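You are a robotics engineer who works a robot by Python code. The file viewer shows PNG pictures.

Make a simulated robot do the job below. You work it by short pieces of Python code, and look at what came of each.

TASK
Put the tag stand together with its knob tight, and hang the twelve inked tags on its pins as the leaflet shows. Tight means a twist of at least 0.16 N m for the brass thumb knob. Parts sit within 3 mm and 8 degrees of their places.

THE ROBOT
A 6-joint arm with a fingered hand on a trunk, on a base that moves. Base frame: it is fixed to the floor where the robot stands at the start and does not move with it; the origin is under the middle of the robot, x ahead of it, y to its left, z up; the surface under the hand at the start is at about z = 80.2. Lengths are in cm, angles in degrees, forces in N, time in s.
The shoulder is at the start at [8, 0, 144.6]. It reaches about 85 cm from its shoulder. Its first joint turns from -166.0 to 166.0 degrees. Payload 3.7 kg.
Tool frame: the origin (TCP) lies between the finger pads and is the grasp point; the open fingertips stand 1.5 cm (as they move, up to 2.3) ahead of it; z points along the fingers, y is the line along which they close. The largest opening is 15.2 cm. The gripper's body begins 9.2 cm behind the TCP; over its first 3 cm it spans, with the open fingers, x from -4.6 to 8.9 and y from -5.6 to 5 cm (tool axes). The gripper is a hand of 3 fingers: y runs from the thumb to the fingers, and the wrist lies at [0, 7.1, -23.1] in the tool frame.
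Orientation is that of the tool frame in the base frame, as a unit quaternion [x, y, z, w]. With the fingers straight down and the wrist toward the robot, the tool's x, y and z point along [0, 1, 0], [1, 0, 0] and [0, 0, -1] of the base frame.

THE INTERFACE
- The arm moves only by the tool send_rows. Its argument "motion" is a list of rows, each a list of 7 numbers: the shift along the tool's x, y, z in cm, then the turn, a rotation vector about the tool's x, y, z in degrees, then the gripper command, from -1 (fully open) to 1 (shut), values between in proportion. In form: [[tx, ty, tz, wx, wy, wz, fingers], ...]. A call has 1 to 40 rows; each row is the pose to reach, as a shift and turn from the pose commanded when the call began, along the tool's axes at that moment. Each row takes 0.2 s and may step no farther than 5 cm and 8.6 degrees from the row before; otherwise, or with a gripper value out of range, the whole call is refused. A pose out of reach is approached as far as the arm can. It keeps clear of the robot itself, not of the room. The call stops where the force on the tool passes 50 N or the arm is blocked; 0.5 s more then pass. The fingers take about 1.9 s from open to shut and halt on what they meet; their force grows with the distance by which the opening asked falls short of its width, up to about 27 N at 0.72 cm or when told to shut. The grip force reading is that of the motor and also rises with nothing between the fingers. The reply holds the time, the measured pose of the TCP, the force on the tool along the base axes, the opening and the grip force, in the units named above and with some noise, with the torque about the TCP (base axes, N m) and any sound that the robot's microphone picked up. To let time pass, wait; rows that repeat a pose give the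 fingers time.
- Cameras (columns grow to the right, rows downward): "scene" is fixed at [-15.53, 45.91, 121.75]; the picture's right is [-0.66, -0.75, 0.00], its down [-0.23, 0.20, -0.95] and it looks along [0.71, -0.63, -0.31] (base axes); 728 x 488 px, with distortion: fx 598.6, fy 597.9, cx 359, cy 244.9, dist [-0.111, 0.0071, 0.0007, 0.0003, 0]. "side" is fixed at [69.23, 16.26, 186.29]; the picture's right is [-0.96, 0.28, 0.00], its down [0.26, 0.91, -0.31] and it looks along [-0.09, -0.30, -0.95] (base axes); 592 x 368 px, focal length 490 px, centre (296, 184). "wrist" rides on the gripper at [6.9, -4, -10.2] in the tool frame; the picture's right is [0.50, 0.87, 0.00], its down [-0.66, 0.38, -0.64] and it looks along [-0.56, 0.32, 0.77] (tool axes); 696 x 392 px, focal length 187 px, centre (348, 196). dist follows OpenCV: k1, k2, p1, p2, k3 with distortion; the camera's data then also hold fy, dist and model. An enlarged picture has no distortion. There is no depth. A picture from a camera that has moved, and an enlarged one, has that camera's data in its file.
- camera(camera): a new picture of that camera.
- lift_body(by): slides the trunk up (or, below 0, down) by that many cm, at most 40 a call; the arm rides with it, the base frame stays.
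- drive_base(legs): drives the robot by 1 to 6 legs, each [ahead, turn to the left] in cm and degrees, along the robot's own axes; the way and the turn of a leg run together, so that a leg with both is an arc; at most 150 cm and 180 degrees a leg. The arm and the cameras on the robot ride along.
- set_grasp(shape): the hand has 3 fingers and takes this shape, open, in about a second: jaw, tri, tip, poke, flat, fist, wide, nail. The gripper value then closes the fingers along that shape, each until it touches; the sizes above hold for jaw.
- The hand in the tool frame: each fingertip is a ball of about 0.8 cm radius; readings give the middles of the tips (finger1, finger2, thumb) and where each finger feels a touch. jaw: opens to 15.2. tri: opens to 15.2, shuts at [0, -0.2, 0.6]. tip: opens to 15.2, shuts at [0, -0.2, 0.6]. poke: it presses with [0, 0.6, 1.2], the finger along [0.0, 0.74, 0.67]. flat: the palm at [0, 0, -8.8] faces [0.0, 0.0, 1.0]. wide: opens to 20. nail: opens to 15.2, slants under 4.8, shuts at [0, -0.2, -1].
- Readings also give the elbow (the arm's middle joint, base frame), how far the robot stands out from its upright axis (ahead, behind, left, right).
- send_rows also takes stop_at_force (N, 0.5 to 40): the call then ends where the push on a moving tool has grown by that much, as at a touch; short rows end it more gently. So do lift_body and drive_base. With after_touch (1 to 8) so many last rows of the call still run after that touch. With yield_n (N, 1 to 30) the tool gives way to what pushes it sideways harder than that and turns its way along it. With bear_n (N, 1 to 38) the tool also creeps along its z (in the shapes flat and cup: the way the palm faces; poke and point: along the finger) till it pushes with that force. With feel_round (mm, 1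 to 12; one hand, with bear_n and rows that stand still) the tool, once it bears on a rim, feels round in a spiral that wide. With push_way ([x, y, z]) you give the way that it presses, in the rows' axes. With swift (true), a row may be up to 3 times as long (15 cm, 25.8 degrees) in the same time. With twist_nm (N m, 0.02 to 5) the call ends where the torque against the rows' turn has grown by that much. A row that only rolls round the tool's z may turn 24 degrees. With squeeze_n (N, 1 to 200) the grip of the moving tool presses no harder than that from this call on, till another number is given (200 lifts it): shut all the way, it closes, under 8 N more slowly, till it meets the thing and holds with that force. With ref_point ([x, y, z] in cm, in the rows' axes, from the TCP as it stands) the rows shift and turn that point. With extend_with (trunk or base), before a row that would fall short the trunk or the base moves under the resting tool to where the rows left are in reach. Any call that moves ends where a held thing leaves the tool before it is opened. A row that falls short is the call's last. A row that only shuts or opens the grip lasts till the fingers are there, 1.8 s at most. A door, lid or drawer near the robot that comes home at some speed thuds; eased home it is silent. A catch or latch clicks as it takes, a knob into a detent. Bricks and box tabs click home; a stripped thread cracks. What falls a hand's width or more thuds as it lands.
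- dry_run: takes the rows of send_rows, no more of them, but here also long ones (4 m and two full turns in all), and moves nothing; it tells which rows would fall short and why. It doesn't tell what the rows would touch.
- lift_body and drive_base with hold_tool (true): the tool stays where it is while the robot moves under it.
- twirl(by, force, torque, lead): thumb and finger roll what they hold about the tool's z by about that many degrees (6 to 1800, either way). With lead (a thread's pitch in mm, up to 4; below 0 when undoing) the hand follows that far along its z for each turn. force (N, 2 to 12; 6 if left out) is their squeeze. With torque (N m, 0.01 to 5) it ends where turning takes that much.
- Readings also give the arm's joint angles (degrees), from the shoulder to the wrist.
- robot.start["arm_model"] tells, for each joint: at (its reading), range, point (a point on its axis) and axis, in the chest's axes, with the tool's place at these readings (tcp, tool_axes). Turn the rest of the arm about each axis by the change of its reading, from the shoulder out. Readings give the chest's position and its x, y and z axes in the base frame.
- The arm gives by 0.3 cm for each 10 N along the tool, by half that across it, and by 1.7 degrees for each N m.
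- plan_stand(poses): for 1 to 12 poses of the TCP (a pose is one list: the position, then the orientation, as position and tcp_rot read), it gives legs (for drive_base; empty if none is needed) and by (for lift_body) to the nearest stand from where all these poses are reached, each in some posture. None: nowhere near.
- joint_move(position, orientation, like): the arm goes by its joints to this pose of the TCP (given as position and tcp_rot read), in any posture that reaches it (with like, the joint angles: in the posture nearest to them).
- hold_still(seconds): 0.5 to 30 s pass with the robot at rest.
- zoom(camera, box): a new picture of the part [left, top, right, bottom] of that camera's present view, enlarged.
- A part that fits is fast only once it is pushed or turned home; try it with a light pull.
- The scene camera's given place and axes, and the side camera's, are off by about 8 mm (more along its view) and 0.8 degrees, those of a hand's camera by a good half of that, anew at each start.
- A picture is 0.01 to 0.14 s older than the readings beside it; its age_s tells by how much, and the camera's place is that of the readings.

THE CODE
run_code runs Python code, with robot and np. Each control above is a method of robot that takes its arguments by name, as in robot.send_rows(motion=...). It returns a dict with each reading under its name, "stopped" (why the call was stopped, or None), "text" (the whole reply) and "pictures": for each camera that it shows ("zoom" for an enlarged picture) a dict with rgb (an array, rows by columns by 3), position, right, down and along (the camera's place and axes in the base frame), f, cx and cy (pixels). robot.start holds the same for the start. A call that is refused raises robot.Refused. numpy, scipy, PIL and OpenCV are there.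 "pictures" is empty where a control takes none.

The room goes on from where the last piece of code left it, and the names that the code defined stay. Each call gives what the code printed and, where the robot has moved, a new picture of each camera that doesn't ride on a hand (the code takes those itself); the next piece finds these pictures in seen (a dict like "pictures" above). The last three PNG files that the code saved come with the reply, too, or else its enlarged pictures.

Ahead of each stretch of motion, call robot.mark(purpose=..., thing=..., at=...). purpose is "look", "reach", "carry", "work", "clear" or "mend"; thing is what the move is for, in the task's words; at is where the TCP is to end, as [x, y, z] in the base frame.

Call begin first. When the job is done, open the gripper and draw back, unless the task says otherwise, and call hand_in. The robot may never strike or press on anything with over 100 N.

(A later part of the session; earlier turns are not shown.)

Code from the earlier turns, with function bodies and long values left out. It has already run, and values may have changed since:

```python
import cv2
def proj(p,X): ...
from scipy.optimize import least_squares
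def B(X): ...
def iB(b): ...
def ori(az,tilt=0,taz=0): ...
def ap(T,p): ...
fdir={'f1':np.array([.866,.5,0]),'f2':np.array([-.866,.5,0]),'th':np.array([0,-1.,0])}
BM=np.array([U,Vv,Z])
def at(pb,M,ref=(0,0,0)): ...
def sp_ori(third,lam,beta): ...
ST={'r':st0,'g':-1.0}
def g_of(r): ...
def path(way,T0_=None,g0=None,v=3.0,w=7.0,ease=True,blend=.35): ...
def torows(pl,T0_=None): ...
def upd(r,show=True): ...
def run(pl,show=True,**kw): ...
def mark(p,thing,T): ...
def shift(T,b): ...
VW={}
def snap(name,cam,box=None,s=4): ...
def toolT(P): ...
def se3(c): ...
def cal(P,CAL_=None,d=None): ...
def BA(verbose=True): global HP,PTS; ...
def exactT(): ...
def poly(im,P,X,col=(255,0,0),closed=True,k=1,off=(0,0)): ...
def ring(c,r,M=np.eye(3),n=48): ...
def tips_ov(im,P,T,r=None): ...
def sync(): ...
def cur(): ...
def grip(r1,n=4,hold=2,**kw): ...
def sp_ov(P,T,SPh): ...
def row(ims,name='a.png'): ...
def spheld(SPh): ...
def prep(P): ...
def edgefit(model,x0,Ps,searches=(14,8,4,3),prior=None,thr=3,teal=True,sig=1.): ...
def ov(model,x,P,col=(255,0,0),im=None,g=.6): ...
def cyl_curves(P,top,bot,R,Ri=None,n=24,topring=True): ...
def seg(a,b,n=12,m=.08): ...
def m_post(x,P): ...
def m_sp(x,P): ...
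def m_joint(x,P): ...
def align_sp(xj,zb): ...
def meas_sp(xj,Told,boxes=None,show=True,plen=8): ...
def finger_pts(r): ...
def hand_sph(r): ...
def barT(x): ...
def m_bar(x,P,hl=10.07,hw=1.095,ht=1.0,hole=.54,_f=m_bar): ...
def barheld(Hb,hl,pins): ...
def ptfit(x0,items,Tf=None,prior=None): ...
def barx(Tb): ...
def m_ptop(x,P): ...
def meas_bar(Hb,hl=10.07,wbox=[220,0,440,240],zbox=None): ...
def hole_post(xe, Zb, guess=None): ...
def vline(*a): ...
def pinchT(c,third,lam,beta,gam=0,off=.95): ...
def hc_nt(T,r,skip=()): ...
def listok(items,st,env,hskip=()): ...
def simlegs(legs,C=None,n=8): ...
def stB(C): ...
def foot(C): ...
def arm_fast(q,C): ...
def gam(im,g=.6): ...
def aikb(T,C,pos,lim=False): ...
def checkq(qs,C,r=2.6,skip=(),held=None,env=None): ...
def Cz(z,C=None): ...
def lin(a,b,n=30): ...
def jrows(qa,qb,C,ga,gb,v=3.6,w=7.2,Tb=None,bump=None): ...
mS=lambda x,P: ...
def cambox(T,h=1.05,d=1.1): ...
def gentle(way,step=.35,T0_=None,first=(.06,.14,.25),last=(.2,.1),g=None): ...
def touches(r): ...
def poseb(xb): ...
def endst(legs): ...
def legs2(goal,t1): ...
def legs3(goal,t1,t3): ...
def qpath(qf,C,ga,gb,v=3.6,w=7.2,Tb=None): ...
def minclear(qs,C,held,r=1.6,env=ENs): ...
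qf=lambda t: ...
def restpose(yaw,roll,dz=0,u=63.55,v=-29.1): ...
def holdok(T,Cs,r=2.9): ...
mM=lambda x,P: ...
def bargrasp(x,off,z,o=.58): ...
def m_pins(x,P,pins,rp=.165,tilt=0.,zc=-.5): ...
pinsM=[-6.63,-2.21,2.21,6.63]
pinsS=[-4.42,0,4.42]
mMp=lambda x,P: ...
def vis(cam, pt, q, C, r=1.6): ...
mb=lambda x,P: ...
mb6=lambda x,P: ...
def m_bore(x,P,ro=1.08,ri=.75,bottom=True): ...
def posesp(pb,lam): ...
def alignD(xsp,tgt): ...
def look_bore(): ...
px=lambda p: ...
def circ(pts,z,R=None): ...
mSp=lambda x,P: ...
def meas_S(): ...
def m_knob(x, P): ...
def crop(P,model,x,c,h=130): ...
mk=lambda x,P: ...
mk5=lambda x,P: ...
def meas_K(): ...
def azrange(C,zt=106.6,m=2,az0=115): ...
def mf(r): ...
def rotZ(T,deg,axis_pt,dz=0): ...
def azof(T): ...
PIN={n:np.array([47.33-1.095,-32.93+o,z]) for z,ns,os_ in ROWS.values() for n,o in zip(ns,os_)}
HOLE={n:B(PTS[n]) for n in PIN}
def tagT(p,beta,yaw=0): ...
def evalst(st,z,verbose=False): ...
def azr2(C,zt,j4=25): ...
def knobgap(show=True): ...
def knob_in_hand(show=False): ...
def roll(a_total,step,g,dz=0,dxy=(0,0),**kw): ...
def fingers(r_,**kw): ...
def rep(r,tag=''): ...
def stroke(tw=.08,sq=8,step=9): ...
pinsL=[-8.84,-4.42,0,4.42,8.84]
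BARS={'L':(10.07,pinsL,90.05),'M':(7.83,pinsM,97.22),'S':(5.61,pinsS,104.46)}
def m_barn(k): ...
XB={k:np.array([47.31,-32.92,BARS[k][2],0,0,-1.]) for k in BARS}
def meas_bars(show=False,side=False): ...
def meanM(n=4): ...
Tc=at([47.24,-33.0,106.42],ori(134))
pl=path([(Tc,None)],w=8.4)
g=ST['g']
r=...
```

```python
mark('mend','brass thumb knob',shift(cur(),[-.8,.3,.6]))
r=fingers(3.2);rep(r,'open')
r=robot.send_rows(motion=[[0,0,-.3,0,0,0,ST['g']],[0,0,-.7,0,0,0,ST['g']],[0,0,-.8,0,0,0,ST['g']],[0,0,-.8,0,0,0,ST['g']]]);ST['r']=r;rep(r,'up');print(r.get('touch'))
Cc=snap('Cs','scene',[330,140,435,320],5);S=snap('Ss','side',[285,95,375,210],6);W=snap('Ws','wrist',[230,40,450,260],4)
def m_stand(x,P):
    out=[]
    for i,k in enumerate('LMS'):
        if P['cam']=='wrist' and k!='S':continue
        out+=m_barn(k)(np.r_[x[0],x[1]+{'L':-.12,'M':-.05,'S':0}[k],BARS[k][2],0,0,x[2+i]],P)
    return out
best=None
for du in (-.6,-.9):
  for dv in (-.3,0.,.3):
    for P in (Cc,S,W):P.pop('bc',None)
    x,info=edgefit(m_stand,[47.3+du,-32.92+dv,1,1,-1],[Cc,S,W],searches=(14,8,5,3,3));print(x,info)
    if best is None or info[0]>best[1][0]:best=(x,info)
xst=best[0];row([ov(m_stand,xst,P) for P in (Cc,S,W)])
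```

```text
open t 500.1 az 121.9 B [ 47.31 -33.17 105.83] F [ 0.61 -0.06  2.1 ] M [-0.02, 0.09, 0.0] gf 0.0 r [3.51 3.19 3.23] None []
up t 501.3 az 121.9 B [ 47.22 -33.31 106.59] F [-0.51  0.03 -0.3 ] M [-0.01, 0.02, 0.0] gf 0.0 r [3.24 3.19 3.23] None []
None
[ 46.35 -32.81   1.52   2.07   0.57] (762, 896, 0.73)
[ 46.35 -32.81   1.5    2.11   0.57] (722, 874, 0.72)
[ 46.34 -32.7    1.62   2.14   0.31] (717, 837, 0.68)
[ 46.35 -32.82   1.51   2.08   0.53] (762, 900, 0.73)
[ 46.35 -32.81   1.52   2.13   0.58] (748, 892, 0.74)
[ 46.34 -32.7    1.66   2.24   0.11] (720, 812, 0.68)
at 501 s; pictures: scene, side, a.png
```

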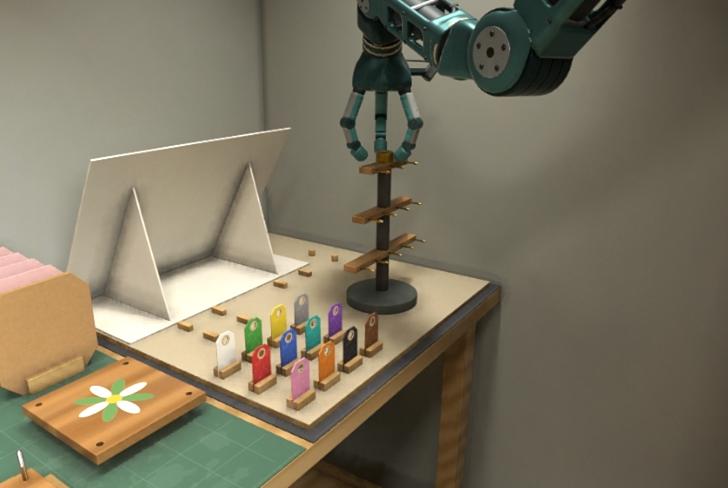

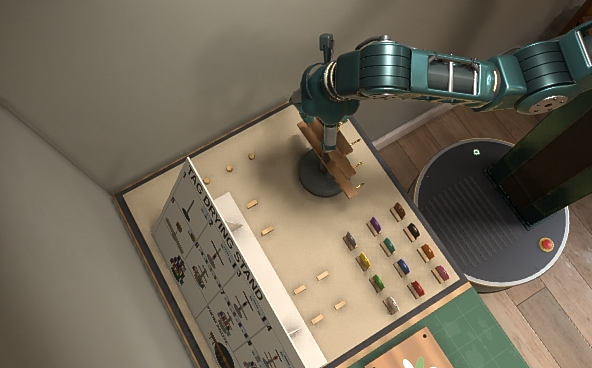

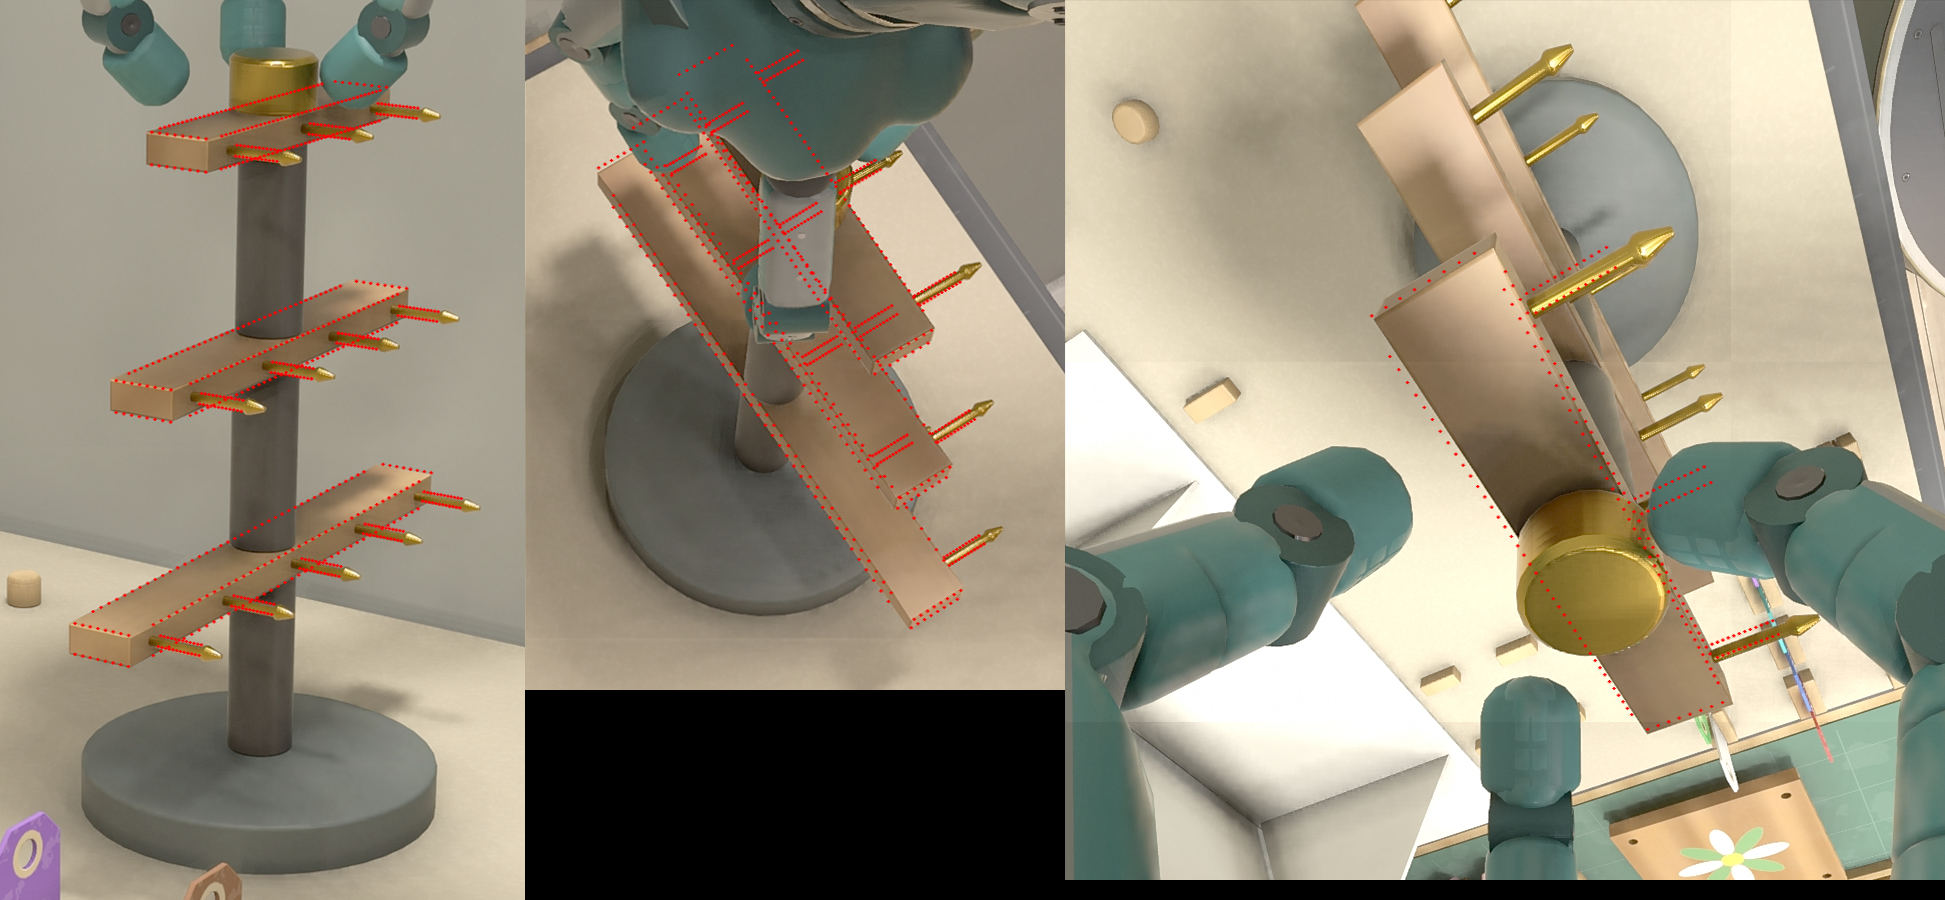

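```python
PB=np.array([46.33,-32.76]);ST['kz']=106.21
def knob_in_hand(show=False):
    W=snap('Wk','wrist',[300,140,410,230],6);Tn=cur();z=ST['kz']
    mk2=lambda x,P:m_knob(np.r_[iB([x[0],x[1],z]),0,0,1.37,1.72,.1],P)
    x,info=edgefit(mk2,PB-[.04,0],[W],searches=(18,12,6,3,3),prior=[.3,.3])
    if show:row([ov(mk2,x,W)],'b.png')
    return x-B(Tn[:3,3])[:2],info
def knobgap(show=True):
    Cc=snap('Ck','scene',[352,125,422,185],6);Cf=snap('Cf','scene',[330,170,435,320],5)
    def mj(x,P): return m_knob(np.r_[iB(x[:3]),0,0,1.37,1.72,.1],P)+mSp([x[0]+.04,x[1]+.02,x[3],0,0,x[4]],P)
    x,info=edgefit(mj,[*(PB-.03),106.21,104.46,XB['S'][5]],[Cc],searches=(8,5,3,3),prior=[.1,.1,.3,.05,3])
    print('knob top',x[:3],'gap',round(x[2]-1.72-x[3],3),'bar yaw',round(x[4],2),info)
    if show:row([cv2.resize(ov(mj,x,Cc),None,fx=2,fy=2),gam(Cf['rgb'],.8)])
    return x
for i,k in enumerate('LMS'):XB[k]=np.r_[PB+[0,{'L':-.17,'M':-.07,'S':0}[k]],BARS[k][2],0,0,xst[2+i]]
meas_bars();d,info=knob_in_hand();print(d,info)
Tn=cur();Tc=at([*(B(Tn[:3,3])[:2]+d),106.47],ori(134))
pl=path([(Tc,g_of(2.8))],w=4);r=run(pl+[pl[-1]]*2,show=False);rep(r,'centre');print(knob_in_hand(True),r.get('touch'));knobgap()
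```

```text
L [ 46.43 -32.93  90.     0.02  -0.09   1.49] (197, 204, 0.51)
M [ 46.37 -32.83  97.24  -0.01  -0.32   1.9 ] (154, 161, 0.57)
S [ 46.28 -32.76 104.46  -0.05  -1.07   1.03] (111, 126, 0.56)
[-0.97  0.57] (35, 43, 0.51)
centre t 502.8 az 133.8 B [ 46.4  -32.62 106.39] F [-0.82  0.43 -0.4 ] M [0.01, 0.03, 0.01] gf 0.1 r [2.77 2.88 2.81] None []
(array([-0.13, -0.03]), (44, 51, 0.63)) None
knob top [ 46.35 -32.77 106.18] gap 0.022 bar yaw 0.25 (158, 177, 0.61)
at 503 s; pictures: scene, side, b.png, a.png
```

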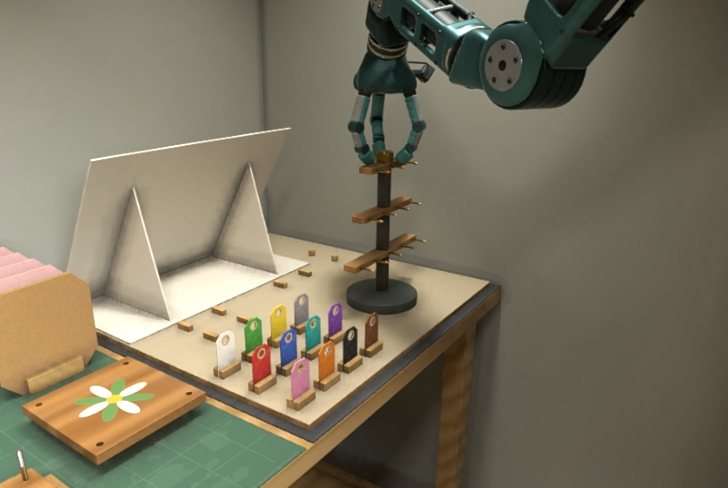

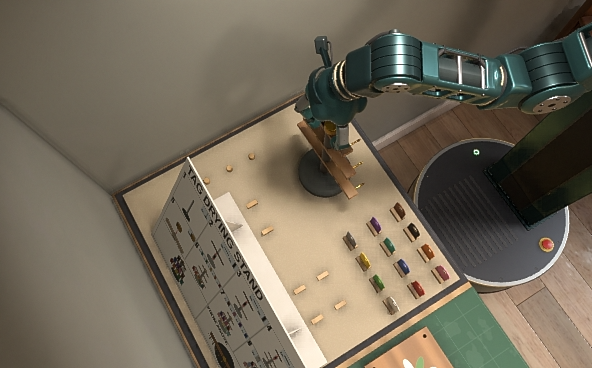

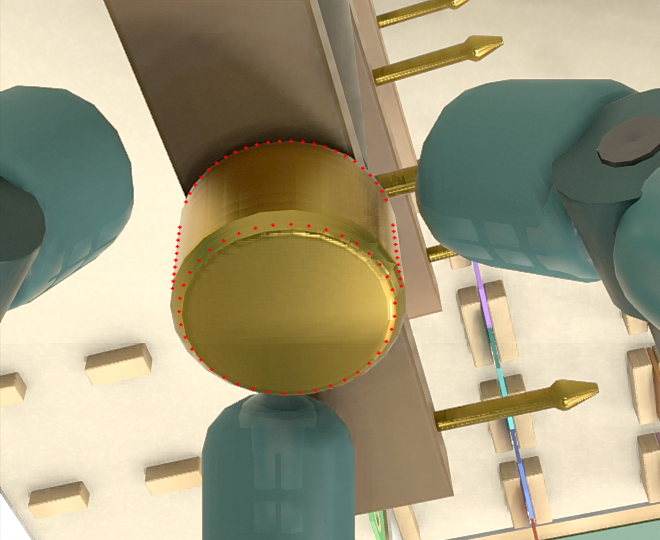

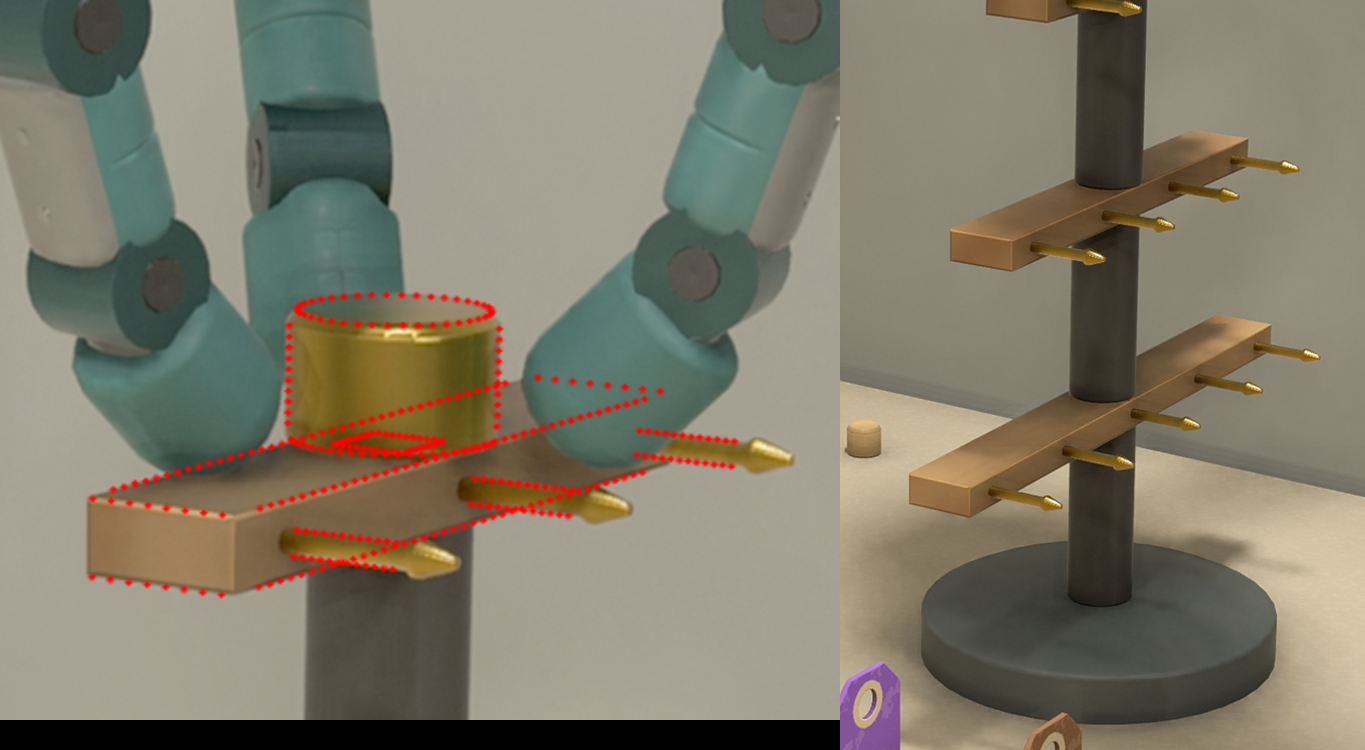

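```python
mark('work','brass thumb knob',cur())
Tn=cur();rows=torows([(shift(Tn,[-.1,-.02,.03]),g_of(2.4))]+[(shift(Tn,[-.1,-.02,.03]),g_of(r_)) for r_ in (2.1,1.8,1.4,.8,.8,.8,.8)])
r=robot.send_rows(motion=rows,squeeze_n=24);ST['g']=1.;ST['r']=r;rep(r,'firm');g=1.;M=meanM(2)
for k in range(4):
    tw=float(np.clip(.23-max(M[2],0),.08,.23))
    r=robot.send_rows(motion=[[0,0,.02*a/20,0,0,float(a),g] for a in np.arange(2.5,20.1,2.5)],twist_nm=tw);ST['r']=r;rep(r,'turn')
    M=meanM(2);meas_bars()
    if M[2]>.19 or XB['S'][5]<-7.3 or r['stopped'] or np.linalg.norm(r['contact_force'])>6:break
knobgap()
```

```text
firm t 505.1 az 133.9 B [ 46.22 -32.52 106.14] F [-1.48  1.03  0.  ] M [-0.01, -0.02, 0.08] gf 24.0 r [1.95 1.69 1.99] None []
M [ 0.04 -0.02  0.06] Mz [0.08, 0.04] F [-1.84  2.12  0.14] gf 24.0 az 134.1 z 106.13 [[1.28, 0.51, 0.39], [-1.15, 0.46, 0.37], [0.12, -1.53, 0.37]]
turn t 509.4 az 114.3 B [ 46.41 -32.73 106.17] F [2.09 0.05 0.1 ] M [-0.04, -0.06, 0.12] gf 24.3 r [1.83 1.65 1.99] None []
M [ 0.02 -0.05  0.1 ] Mz [0.1, 0.1] F [ 2.44 -0.19 -0.06] gf 23.5 az 114.3 z 106.17 [[1.22, 0.58, 0.42], [-1.12, 0.47, 0.4], [0.11, -1.58, 0.41]]
L [ 46.43 -33.    90.05   0.03  -0.51  -2.16] (198, 202, 0.71)
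M [ 46.39 -32.83  97.28   0.06  -0.27  -1.74] (142, 157, 0.46)
S [ 46.38 -32.76 104.47   0.07  -0.54  -4.76] (109, 115, 0.43)
turn t 512.5 az 94.3 B [ 46.35 -32.7  106.29] F [ 1.   -0.89 -0.7 ] M [0.04, -0.05, 0.21] gf 23.9 r [1.83 1.65 1.99] None []
M [-0.01 -0.04  0.19] Mz [0.23, 0.15] F [ 1.3  -0.54  0.09] gf 24.0 az 94.3 z 106.29 [[1.14, 0.66, 0.48], [-1.15, 0.51, 0.4], [0.02, -1.6, 0.44]]
L [ 46.38 -33.01  90.06   0.08  -0.28  -3.28] (198, 207, 0.57)
M [ 46.3  -32.84  97.3    0.02  -0.33  -2.93] (148, 166, 0.58)
S [ 46.32 -32.77 104.47   0.09  -0.21  -5.98] (135, 143, 0.52)
turn t 516.9 az 74.5 B [ 46.15 -32.72 106.14] F [-2.5  -0.05  0.2 ] M [0.03, -0.06, 0.2] gf 23.6 r [1.83 1.87 1.81] None []
M [ 0.04 -0.03  0.2 ] Mz [0.22, 0.17] F [-1.72  0.7   0.13] gf 24.4 az 74.5 z 106.15 [[1.17, 0.71, 0.4], [-1.13, 0.72, 0.48], [0.03, -1.46, 0.32]]
L [ 46.4  -33.    89.95   0.03  -0.31  -8.86] (187, 206, 0.56)
M [ 46.33 -32.83  97.21  -0.05  -0.34  -8.83] (151, 171, 0.52)
S [ 46.33 -32.77 104.42   0.03  -0.24 -12.05] (129, 139, 0.55)
knob top [ 46.29 -32.8  106.17] gap 0.033 bar yaw -12.31 (147, 165, 0.47)
at 518 s; pictures: scene, side, a.png
```

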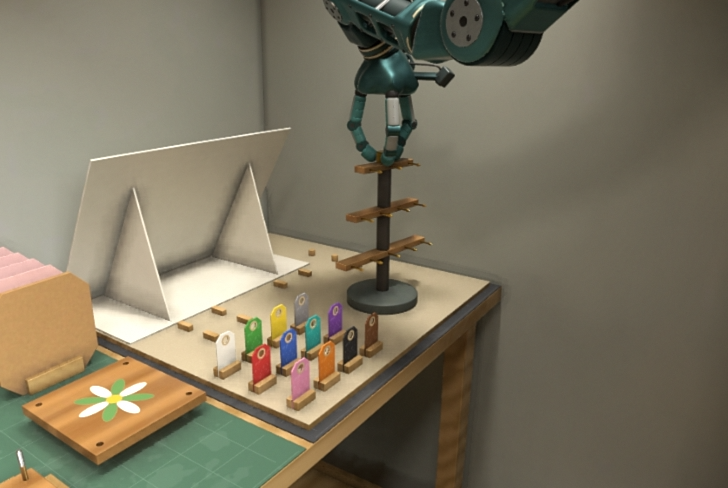

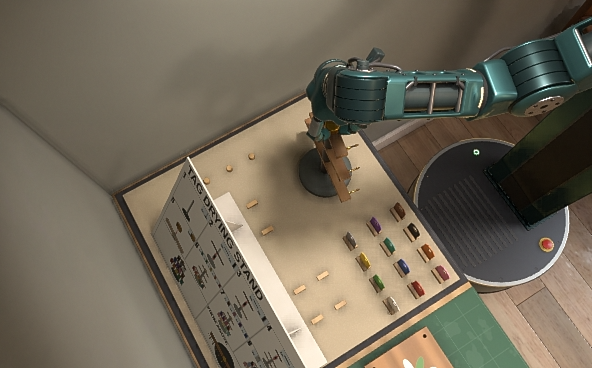

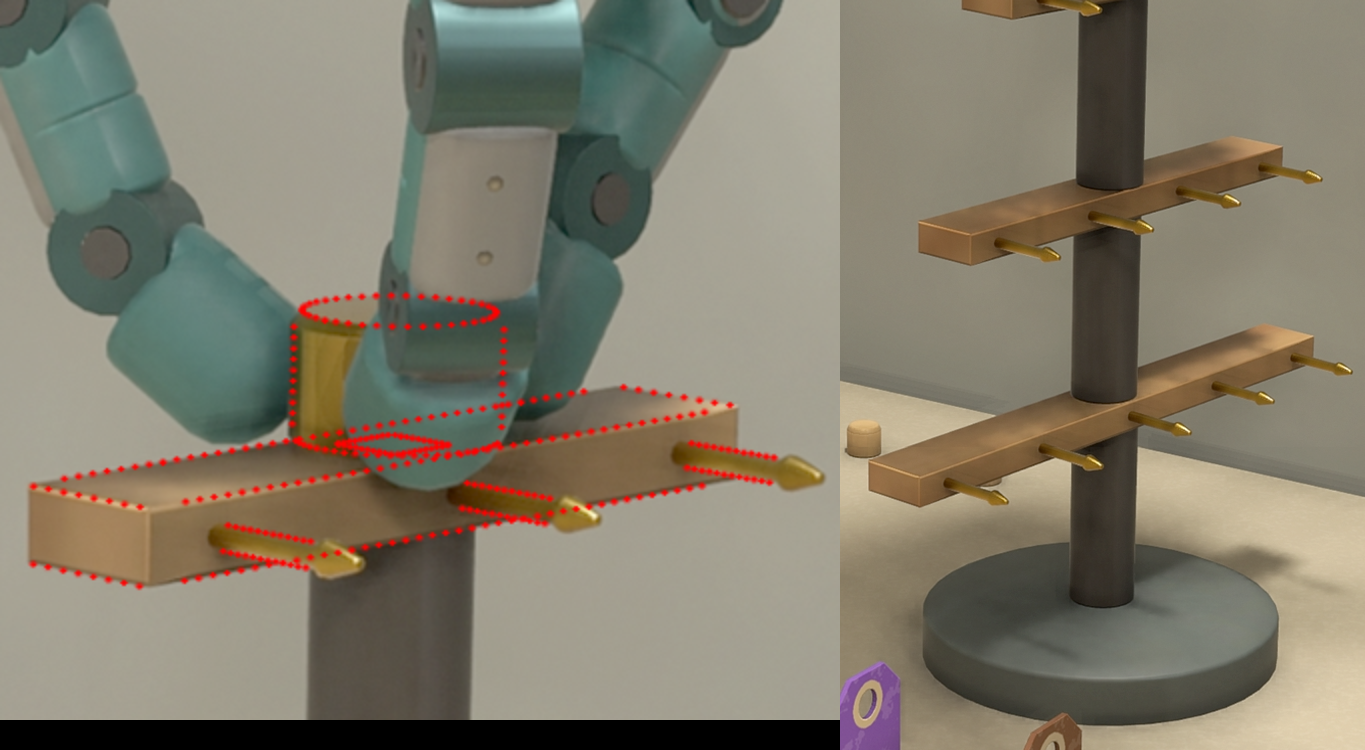

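```python
r=robot.send_rows(motion=[[0,0,0,0,0,0,g]]*5,bear_n=10);ST['r']=r;rep(r,'press')
r=robot.send_rows(motion=[[0,0,0,0,0,float(a),g] for a in np.arange(1,9.1,1.)],bear_n=10,twist_nm=.09);ST['r']=r;rep(r,'turn')
M=meanM(4);meas_bars();knobgap()
```

```text
press t 519.4 az 74.3 B [ 46.27 -32.6  106.12] F [-2.57  1.22 10.3 ] M [0.02, 0.09, 0.12] gf 24.3 r [1.9  1.89 1.81] None []
turn t 523.3 az 65.4 B [ 46.42 -32.7  106.05] F [-3.06  2.08  0.9 ] M [-0.01, 0.06, 0.01] gf 24.3 r [1.9  1.89 1.81] stopped in row 9: the torque grew by the amount asked; the commanded pose is now the measured one []
M [0.   0.09 0.02] Mz [0.02, 0.03, 0.03, 0.0] F [-2.15  3.19  0.4 ] gf 23.8 az 65.3 z 106.04 [[1.18, 0.75, 0.51], [-1.09, 0.7, 0.39], [-0.13, -1.4, 0.39]]
L [ 46.61 -33.    89.94   0.02  -0.26 -10.44] (181, 199, 0.47)
M [ 46.54 -32.84  97.2   -0.03  -0.49 -10.28] (143, 164, 0.57)
S [ 46.55 -32.77 104.41   0.02  -0.45 -13.29] (129, 147, 0.49)
knob top [ 46.46 -32.78 106.17] gap 0.03 bar yaw -13.79 (131, 148, 0.49)
at 525 s; pictures: scene, side, a.png
```

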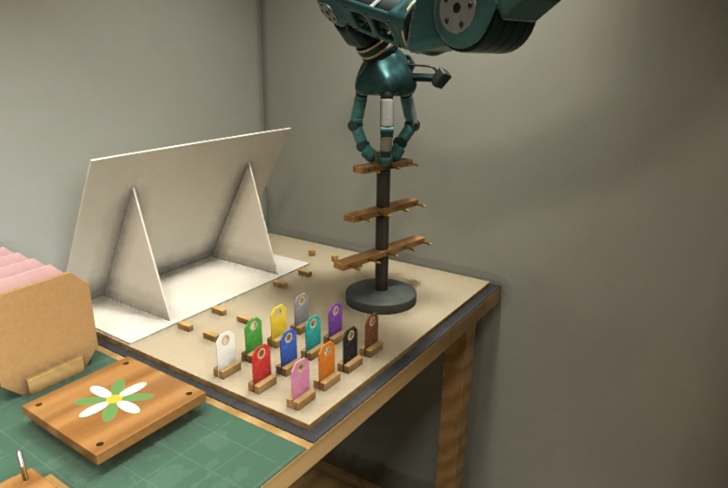

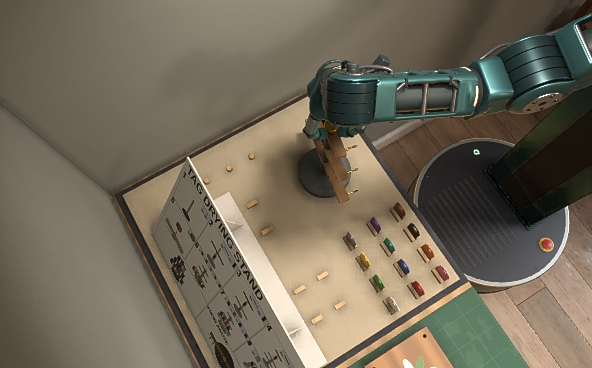

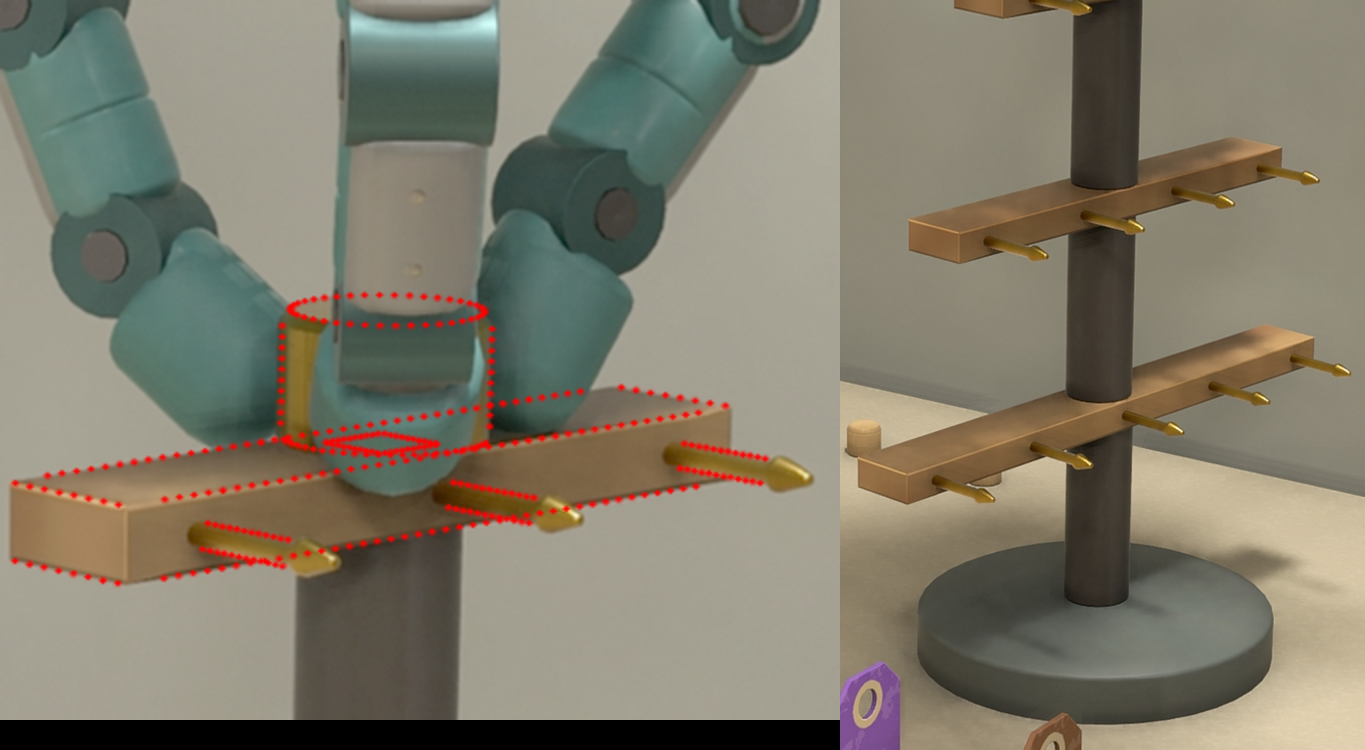

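```python
Tn=cur();mark('clear','brass thumb knob',shift(Tn,[0,0,3.3]))
rows=[[0,0,-z,0,0,0,g_of(r_)] for z,r_ in [(.05,2.4),(.2,3.0),(.45,3.1),(.9,3.1),(1.7,3.1),(2.6,3.1),(3.2,3.1),(3.4,3.1)]]
r=upd(robot.send_rows(motion=rows));ST['g']=g_of(3.1);print(r['fingertips'])
Cf=snap('Cf','scene',[350,105,425,185],6);Wf=snap('Wf','wrist',[270,140,430,270],6)
row([gam(Cf['rgb'],.8),gam(Wf['rgb'],.8)])
```

```text
t 527.4 B [ 46.25 -32.8  109.26] F [-0.45 -0.5   0.9 ] open 4.71 gf 0.0 q [18.9, 48.5, 0.0, 61.6, -42.6, -108.4, -99.4] zc 146.64 ["joints allow a turn about the tool's z of: [10.0, -80.0]", 'stops so far: 1']
[[2.62, 1.6, 0.56], [-2.62, 1.62, 0.62], [0.01, -3.08, 0.59]]
at 527 s; pictures: scene, side, a.png
```

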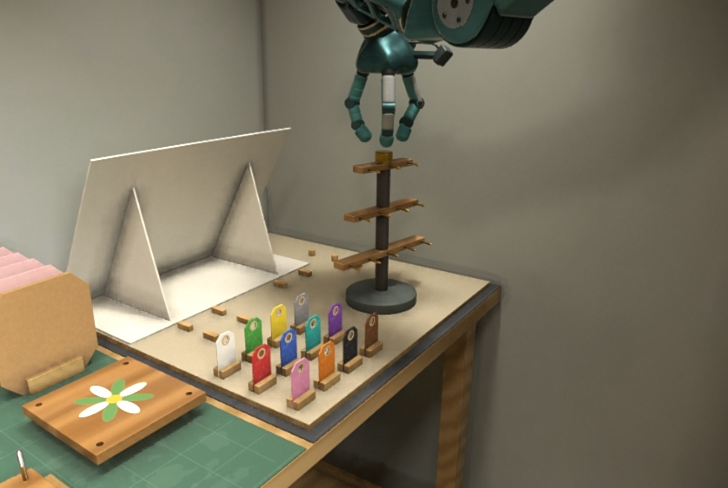

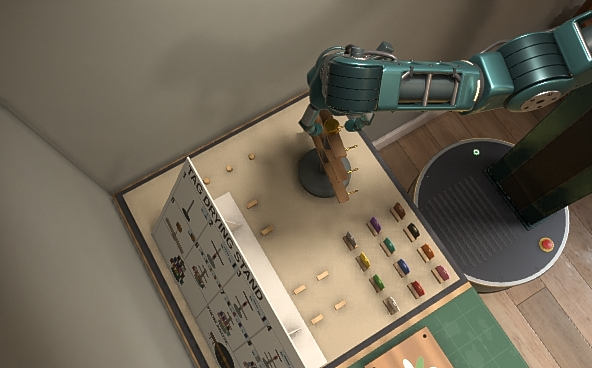

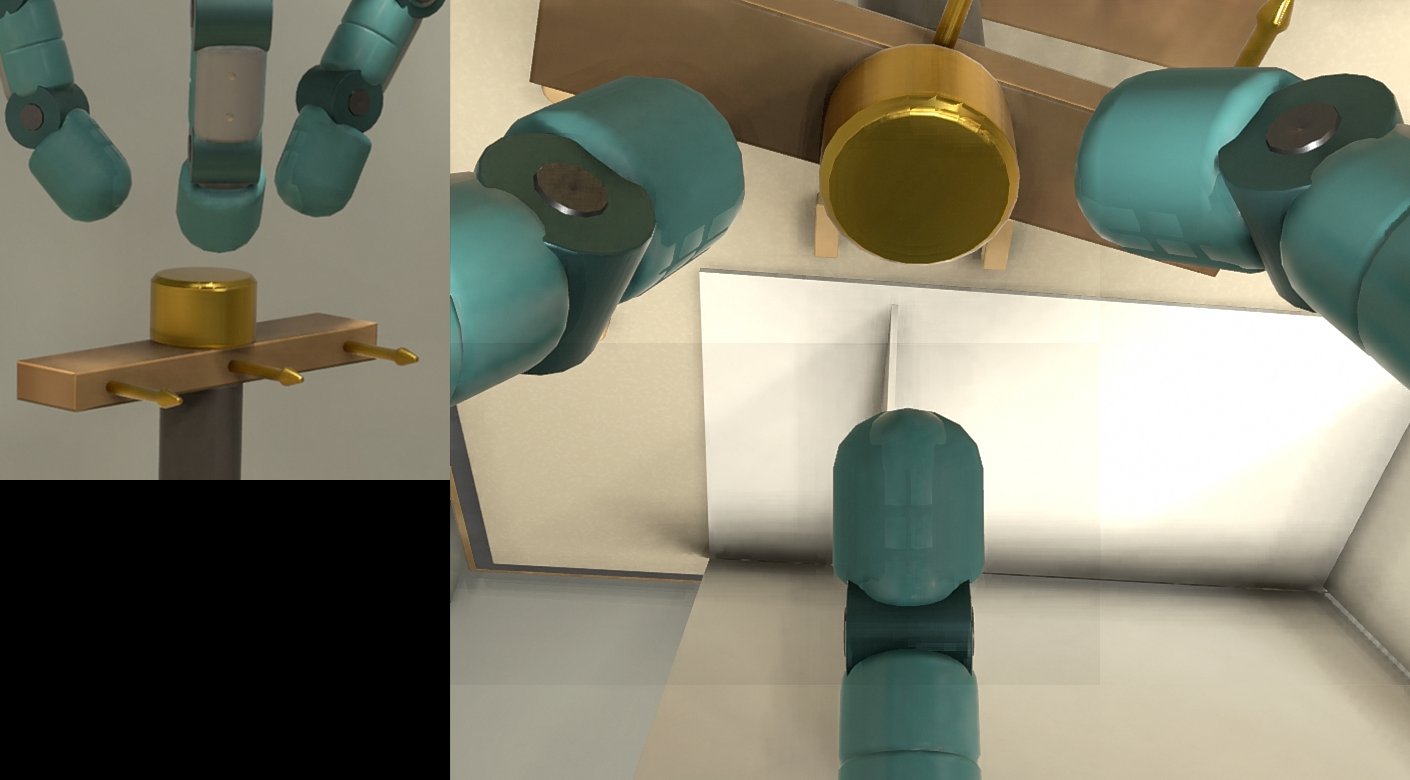

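```python
from scipy.spatial import ConvexHull
CP={('Cf',1):[(31,163),(48,195),(66,213),(80,220),(100,221),(120,210),(130,188),(127,166),(110,138),(92,115)],
('Cf',0):[(177,205),(181,228),(197,245),(220,252),(242,247),(259,228),(264,205)],
('Cf',2):[(296,125),(283,155),(276,182),(283,202),(300,213),(322,217),(342,207),(357,183),(371,145)],
('Wf',2):[(a-450,b) for a,b in [(520,115),(570,92),(622,77),(660,79),(700,95),(730,130),(744,170),(742,205),(720,240),(670,272),(625,300)]],
('Wf',0):[(a-450,b) for a,b in [(1280,69),(1200,68),(1140,70),(1110,88),(1085,125),(1076,180),(1082,210),(1105,238),(1170,262),(1240,272)]],
('Wf',1):[(a-450,b) for a,b in [(833,560),(833,480),(840,440),(862,418),(908,408),(950,418),(975,445),(984,480),(984,560)]]}
FE=[fdir['f1'],fdir['f2'],fdir['th']]
def tipcloud(p,i,r):
    dr,zc,sl,w,t,e,L=p[:7];er=np.array(FE[i],float);et=np.cross([0,0,1.],er);s=np.radians(sl)
    ax=-np.sin(s)*er+np.cos(s)*np.array([0,0,1.]);nr=np.cross(et,ax);c=er*(r+dr)+[0,0,zc]
    a=np.linspace(0,2*np.pi,40,endpoint=False)[:,None];R=w*np.cos(a)*et+t*np.sin(a)*nr
    return np.vstack([c+R*np.cos(b)+ax*e*np.sin(b) for b in np.linspace(0,np.pi/2,9)]+[c+R-ax*L])
Tn=cur();Pc={k:cal(VW[k]) for k in ('Cf','Wf')}
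def resf(p):
    out=[]
    for (k,i),pts in CP.items():
        Tk=toolT(VW[k]) if k=='Wf' else Tn
        X=ap(Tk,tipcloud(np.r_[p[:6],1.6],i,3.09))+(p[6:9] if k=='Cf' else 0);uv=proj(Pc[k],X);H=ConvexHull(uv).equations
        d=(np.array(pts)@H[:,:2].T+H[:,2]).max(1);sc=Pc[k]['f']/((X.mean(0)-Pc[k]['position'])@Pc[k]['along']);out+=list(d/sc)
    return np.r_[out,p[6:9]*.2]
s=least_squares(resf,[.3,.7,38,1.05,.95,.9,0,0,0]);print(s.x,np.abs(s.fun).max(),s.fun.std())
TIP=np.r_[s.x[:6],1.3];X=tipcloud(TIP,2,3.09);print('inner',-X[:,1].max(),'bottom',X[:,2].max(),'at radius',-X[X[:,2].argmax(),1],'z of inner',X[X[:,1].argmax(),2])
```

```text
[ 0.19  0.89 33.61  1.04  1.06  0.74 -0.16  0.21 -0.12] 0.23847683803756042 0.08242126190778633
inner 2.3028134203846453 bottom 1.7413674966699777 at radius 3.6090121249792975 z of inner 0.5839861718534355
at 527 s; pictures: none, as the robot has not moved
```

```python
def padcloud(i,r):
    sl=np.interp(r,[.8,2,3.1,8.4],[55,45,34,-8]);er=np.array(FE[i],float)
    X=tipcloud([0,0,sl,1.04,1.0,.78,1.2],i,r);k=(X@er).argmin();X=X+er*(r-.79-X[k]@er)+[0,0,.57-X[k,2]]
    n=len(X)-40;Y=X[:40];Xs=[X]+[Y+(X[n:]-Y)*t for t in(.25,.5,.75)]
    return np.vstack(Xs)
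def tagsd(P,hole,Rm=np.eye(3)):
    Q=(P-hole)@Rm;y=np.abs(Q[:,1]);z=Q[:,2]
    poly=np.array([[0,1.2],[.85,1.2],[1.65,.4],[1.65,-4.8],[0,-4.8]]);p=np.c_[y,z];d=np.full(len(p),9e9);ins=np.ones(len(p),bool)
    for a,b in zip(poly[:-1],poly[1:]):
        e=b-a;t=np.clip((p-a)@e/(e@e),0,1);d=np.minimum(d,np.linalg.norm(p-a-t[:,None]*e,axis=1));ins&=((p-a)@[-e[1],e[0]])<0
    d2=np.where(ins,-d,d);dx=np.abs(Q[:,0])-.1
    return np.where(ins&(dx<0),d2,np.hypot(np.maximum(d2,0),np.maximum(dx,0)))
yv=np.array(FE[1])-np.array(FE[2]);yv=yv/np.linalg.norm(yv);xf=np.array(FE[0],float)
for r_ in (2.4,2.6,2.8,3.0,3.2):
    X=padcloud(1,r_);k=(X@yv).argmin();print(r_,'half gap',round(X[k]@yv,2),'behind axis',round(-X[k]@xf,2),'z',round(X[k,2],2),'bottom',X[:,2].max().round(2))
```

```text
2.4 half gap 1.24 behind axis 1.37 z 0.52 bottom 1.67
2.6 half gap 1.42 behind axis 1.47 z 0.52 bottom 1.63
2.8 half gap 1.59 behind axis 1.57 z 0.51 bottom 1.59
3.0 half gap 1.76 behind axis 1.67 z 0.51 bottom 1.55
3.2 half gap 1.93 behind axis 1.77 z 0.67 bottom 1.67
at 527 s; pictures: none, as the robot has not moved
```

```python
def padcloud(i,r,nb=14,na=56):
    s=np.radians(np.interp(r,[.8,2,3.1,8.4],[55,45,34,-8]));er=np.array(FE[i],float);et=np.cross([0,0,1.],er)
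    ax=-np.sin(s)*er+np.cos(s)*np.array([0,0,1.]);nr=np.cross(et,ax);a=np.linspace(0,2*np.pi,na,endpoint=False)[:,None];R=1.04*np.cos(a)*et+1.0*np.sin(a)*nr
    X=np.vstack([R*np.cos(b)+ax*.78*np.sin(b) for b in np.linspace(0,np.pi/2,nb)]+[R-ax*L for L in np.linspace(.15,1.35,9)]+[.85*R-ax*L for L in np.linspace(1.6,4.5,10)])
    h=np.hypot(1.0*np.cos(s),.78*np.sin(s));zi=(.78**2-1.0)*np.sin(s)*np.cos(s)/h
    return X+er*(r-.79+h)+[0,0,.57-zi]
for r_ in (2.6,2.8,3.0,3.2):
    X=padcloud(1,r_);k=(X@yv).argmin();print(r_,'half gap',round(X[k]@yv,2),'behind axis',round(-X[k]@xf,2),'z',round(X[k,2],2),'bottom',X[:,2].max().round(2))
PT=-xf*1.55+[0,0,.55]
def tagT(p,beta,yaw=0): return at(p,sp_ori('f1',180+yaw,beta),PT)
def cloudB(T,r_,ids=(1,2)): return np.vstack([ap(T,padcloud(i,r_)) for i in ids])@BM.T
h0=np.array([44.,-10,85.6])
print('rack: neighbour clearance closed/open; own tag open')
for beta in (0,8,16,25,35,45):
    print(beta,[(dz,du,[round(float(tagsd(cloudB(tagT(h0+[du,0,dz],beta),r_),h0+[0,5.2,0]).min()),2) for r_ in (2.8,3.1)]) for dz in (-.2,.2,.4) for du in (0,.3)])
print('stand: held plane must be this far in front of neighbour (closed), back reach of fingers')
for beta in (20,25,35,45):
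    out=[]
    for dz in (-.2,.2,.4):
        Xc=cloudB(tagT(h0+[0,0,dz],beta),2.8)
        out.append((dz,next(round(d,2) for d in np.arange(0.3,2,.02) if tagsd(Xc,h0+[d,4.42,0]).min()>0),round(float((Xc[np.abs(Xc[:,2]-85.6)<.55,0].max()-44)),2)))
    print(beta,out)
```

```text
2.6 half gap 1.41 behind axis 1.48 z 0.62 bottom 1.65
2.8 half gap 1.59 behind axis 1.58 z 0.65 bottom 1.64
3.0 half gap 1.76 behind axis 1.72 z 0.57 bottom 1.63
3.2 half gap 1.94 behind axis 1.82 z 0.59 bottom 1.61
rack: neighbour clearance closed/open; own tag open
0 [(-0.2, 0, [-0.55, -0.66]), (-0.2, 0.3, [-0.43, -0.52]), (0.2, 0, [-0.35, -0.51]), (0.2, 0.3, [-0.27, -0.41]), (0.4, 0, [-0.25, -0.42]), (0.4, 0.3, [-0.21, -0.33])]
8 [(-0.2, 0, [-0.54, -0.66]), (-0.2, 0.3, [-0.46, -0.59]), (0.2, 0, [-0.34, -0.51]), (0.2, 0.3, [-0.3, -0.41]), (0.4, 0, [-0.25, -0.42]), (0.4, 0.3, [-0.23, -0.33])]
16 [(-0.2, 0, [-0.55, -0.67]), (-0.2, 0.3, [-0.5, -0.59]), (0.2, 0, [-0.34, -0.51]), (0.2, 0.3, [-0.3, -0.43]), (0.4, 0, [-0.25, -0.41]), (0.4, 0.3, [-0.22, -0.33])]
25 [(-0.2, 0, [-0.55, -0.67]), (-0.2, 0.3, [-0.55, -0.65]), (0.2, 0, [-0.34, -0.51]), (0.2, 0.3, [-0.32, -0.45]), (0.4, 0, [-0.25, -0.41]), (0.4, 0.3, [-0.22, -0.36])]
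35 [(-0.2, 0, [-0.54, -0.67]), (-0.2, 0.3, [-0.55, -0.68]), (0.2, 0, [-0.35, -0.5]), (0.2, 0.3, [-0.36, -0.47]), (0.4, 0, [-0.25, -0.41]), (0.4, 0.3, [-0.25, -0.37])]
45 [(-0.2, 0, [-0.51, -0.66]), (-0.2, 0.3, [-0.56, -0.71]), (0.2, 0, [-0.33, -0.5]), (0.2, 0.3, [-0.39, -0.5]), (0.4, 0, [-0.25, -0.41]), (0.4, 0.3, [-0.28, -0.39])]
stand: held plane must be this far in front of neighbour (closed), back reach of fingers
20 [(-0.2, np.float64(1.14), 1.04), (0.2, np.float64(1.14), 1.03), (0.4, np.float64(1.12), 1.03)]
25 [(-0.2, np.float64(1.12), 1.04), (0.2, np.float64(1.12), 1.04), (0.4, np.float64(1.12), 1.04)]
35 [(-0.2, np.float64(1.14), 1.07), (0.2, np.float64(1.14), 1.07), (0.4, np.float64(1.14), 1.07)]
45 [(-0.2, np.float64(1.18), 1.09), (0.2, np.float64(1.18), 1.09), (0.4, np.float64(1.18), 1.09)]
at 527 s; pictures: none, as the robot has not moved
```

```python
TG=dict(hw=1.65,top=1.2,ch=.8,bot=4.8,ht=.1,ring=.73,hole=.45)
def m_tag(x,P,low=None,G=None):
    G=G or TG;T=barT(x);key='tc%d'%id(G) if False else None
    c=ap(np.linalg.inv(T),P['position']) if 'tc' not in P else P['tc']
    hw,tp,ch,bt,ht=G['hw'],G['top'],G['ch'],G['bot'],G['ht'];lo=bt if low is None else low
    poly=np.array([[hw,-lo],[hw,tp-ch],[hw-ch,tp],[-hw+ch,tp],[-hw,tp-ch],[-hw,-lo]]);sx=np.sign(c[0]);out=[]
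    E=list(zip(poly[:-1],poly[1:]))+([(poly[-1],poly[0])] if low is None else [])
    for a,b in E:
        e=b-a;n=np.array([e[1],-e[0]]);xx=-sx*ht if (c[1:]-a)@n>0 else sx*ht
        out.append(ap(T,seg(np.r_[xx,a],np.r_[xx,b],max(6,int(np.linalg.norm(e)*6)),.08)))
    t=np.linspace(0,2*np.pi,36,endpoint=False);out.append(ap(T,np.c_[0*t+sx*(ht+.01),G['ring']*np.cos(t),G['ring']*np.sin(t)]))
    return out
def fit_tag(x0,Vs,low=None,searches=(8,5,3,3),prior=(.3,.3,.15,3,4,5),G=None):
    for P in Vs:P['tc']=ap(np.linalg.inv(barT(x0)),cal(P)['position'])
    return edgefit(lambda x,P:m_tag(x,P,low,G),x0,Vs,searches=searches,prior=list(prior),teal=False)
Cc=snap('Ct','scene',[205,285,395,415],6);S=snap('St','side',[335,190,460,325],6)
XT={};i1=i2=None
for n in PIN:
    XT[n],info=fit_tag(np.r_[HOLE[n],0,0,0],[Cc,S],low=3.0);print(n,XT[n],info)
    m=lambda x,P:m_tag(x,P,3.0);i1=ov(m,XT[n],Cc,im=i1);i2=ov(m,XT[n],S,im=i2)
row([i1]);row([i2],'b.png')
meas_bars(False,True)
```

```text
red [44.2  -0.57 85.63 -0.15  0.21  2.47] (103, 114, 0.44)
orange [37.99 -5.78 85.6   0.15  0.59  2.02] (108, 110, 0.61)
yellow [ 50.28 -10.88  85.7   -0.72  -0.33   2.46] (121, 123, 0.6)
green [50.33 -5.73 85.67 -3.14 -2.76  2.38] (100, 115, 0.62)
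teal [ 44.11 -10.91  85.69  -0.41  -0.23   2.03] (118, 122, 0.49)
blue [44.13 -5.72 85.67 -1.42 -1.06  2.19] (102, 113, 0.46)
purple [ 44.08 -16.1   85.7   -0.3    0.08   1.96] (116, 123, 0.49)
pink [38.07 -0.69 85.54 -0.83 -0.8   1.66] (109, 117, 0.47)
brown [ 37.9  -16.11  85.68  -0.11   0.24   1.68] (111, 118, 0.47)
black [ 37.92 -10.92  85.67  -0.28   0.01   1.95] (117, 122, 0.42)
grey [ 50.28 -16.08  85.71  -0.32   0.17   2.13] (112, 116, 0.46)
white [50.46 -0.62 85.61 -1.48 -1.16  2.05] (118, 120, 0.55)
L [ 46.59 -32.91  89.97   0.05  -0.02 -10.4 ] (249, 277, 0.54)
M [ 46.44 -32.83  97.22  -0.14  -1.18 -10.  ] (243, 274, 0.54)
S [ 46.42 -32.78 104.42  -0.06  -0.97 -13.44] (252, 290, 0.54)
at 527 s; pictures: a.png, b.png
```

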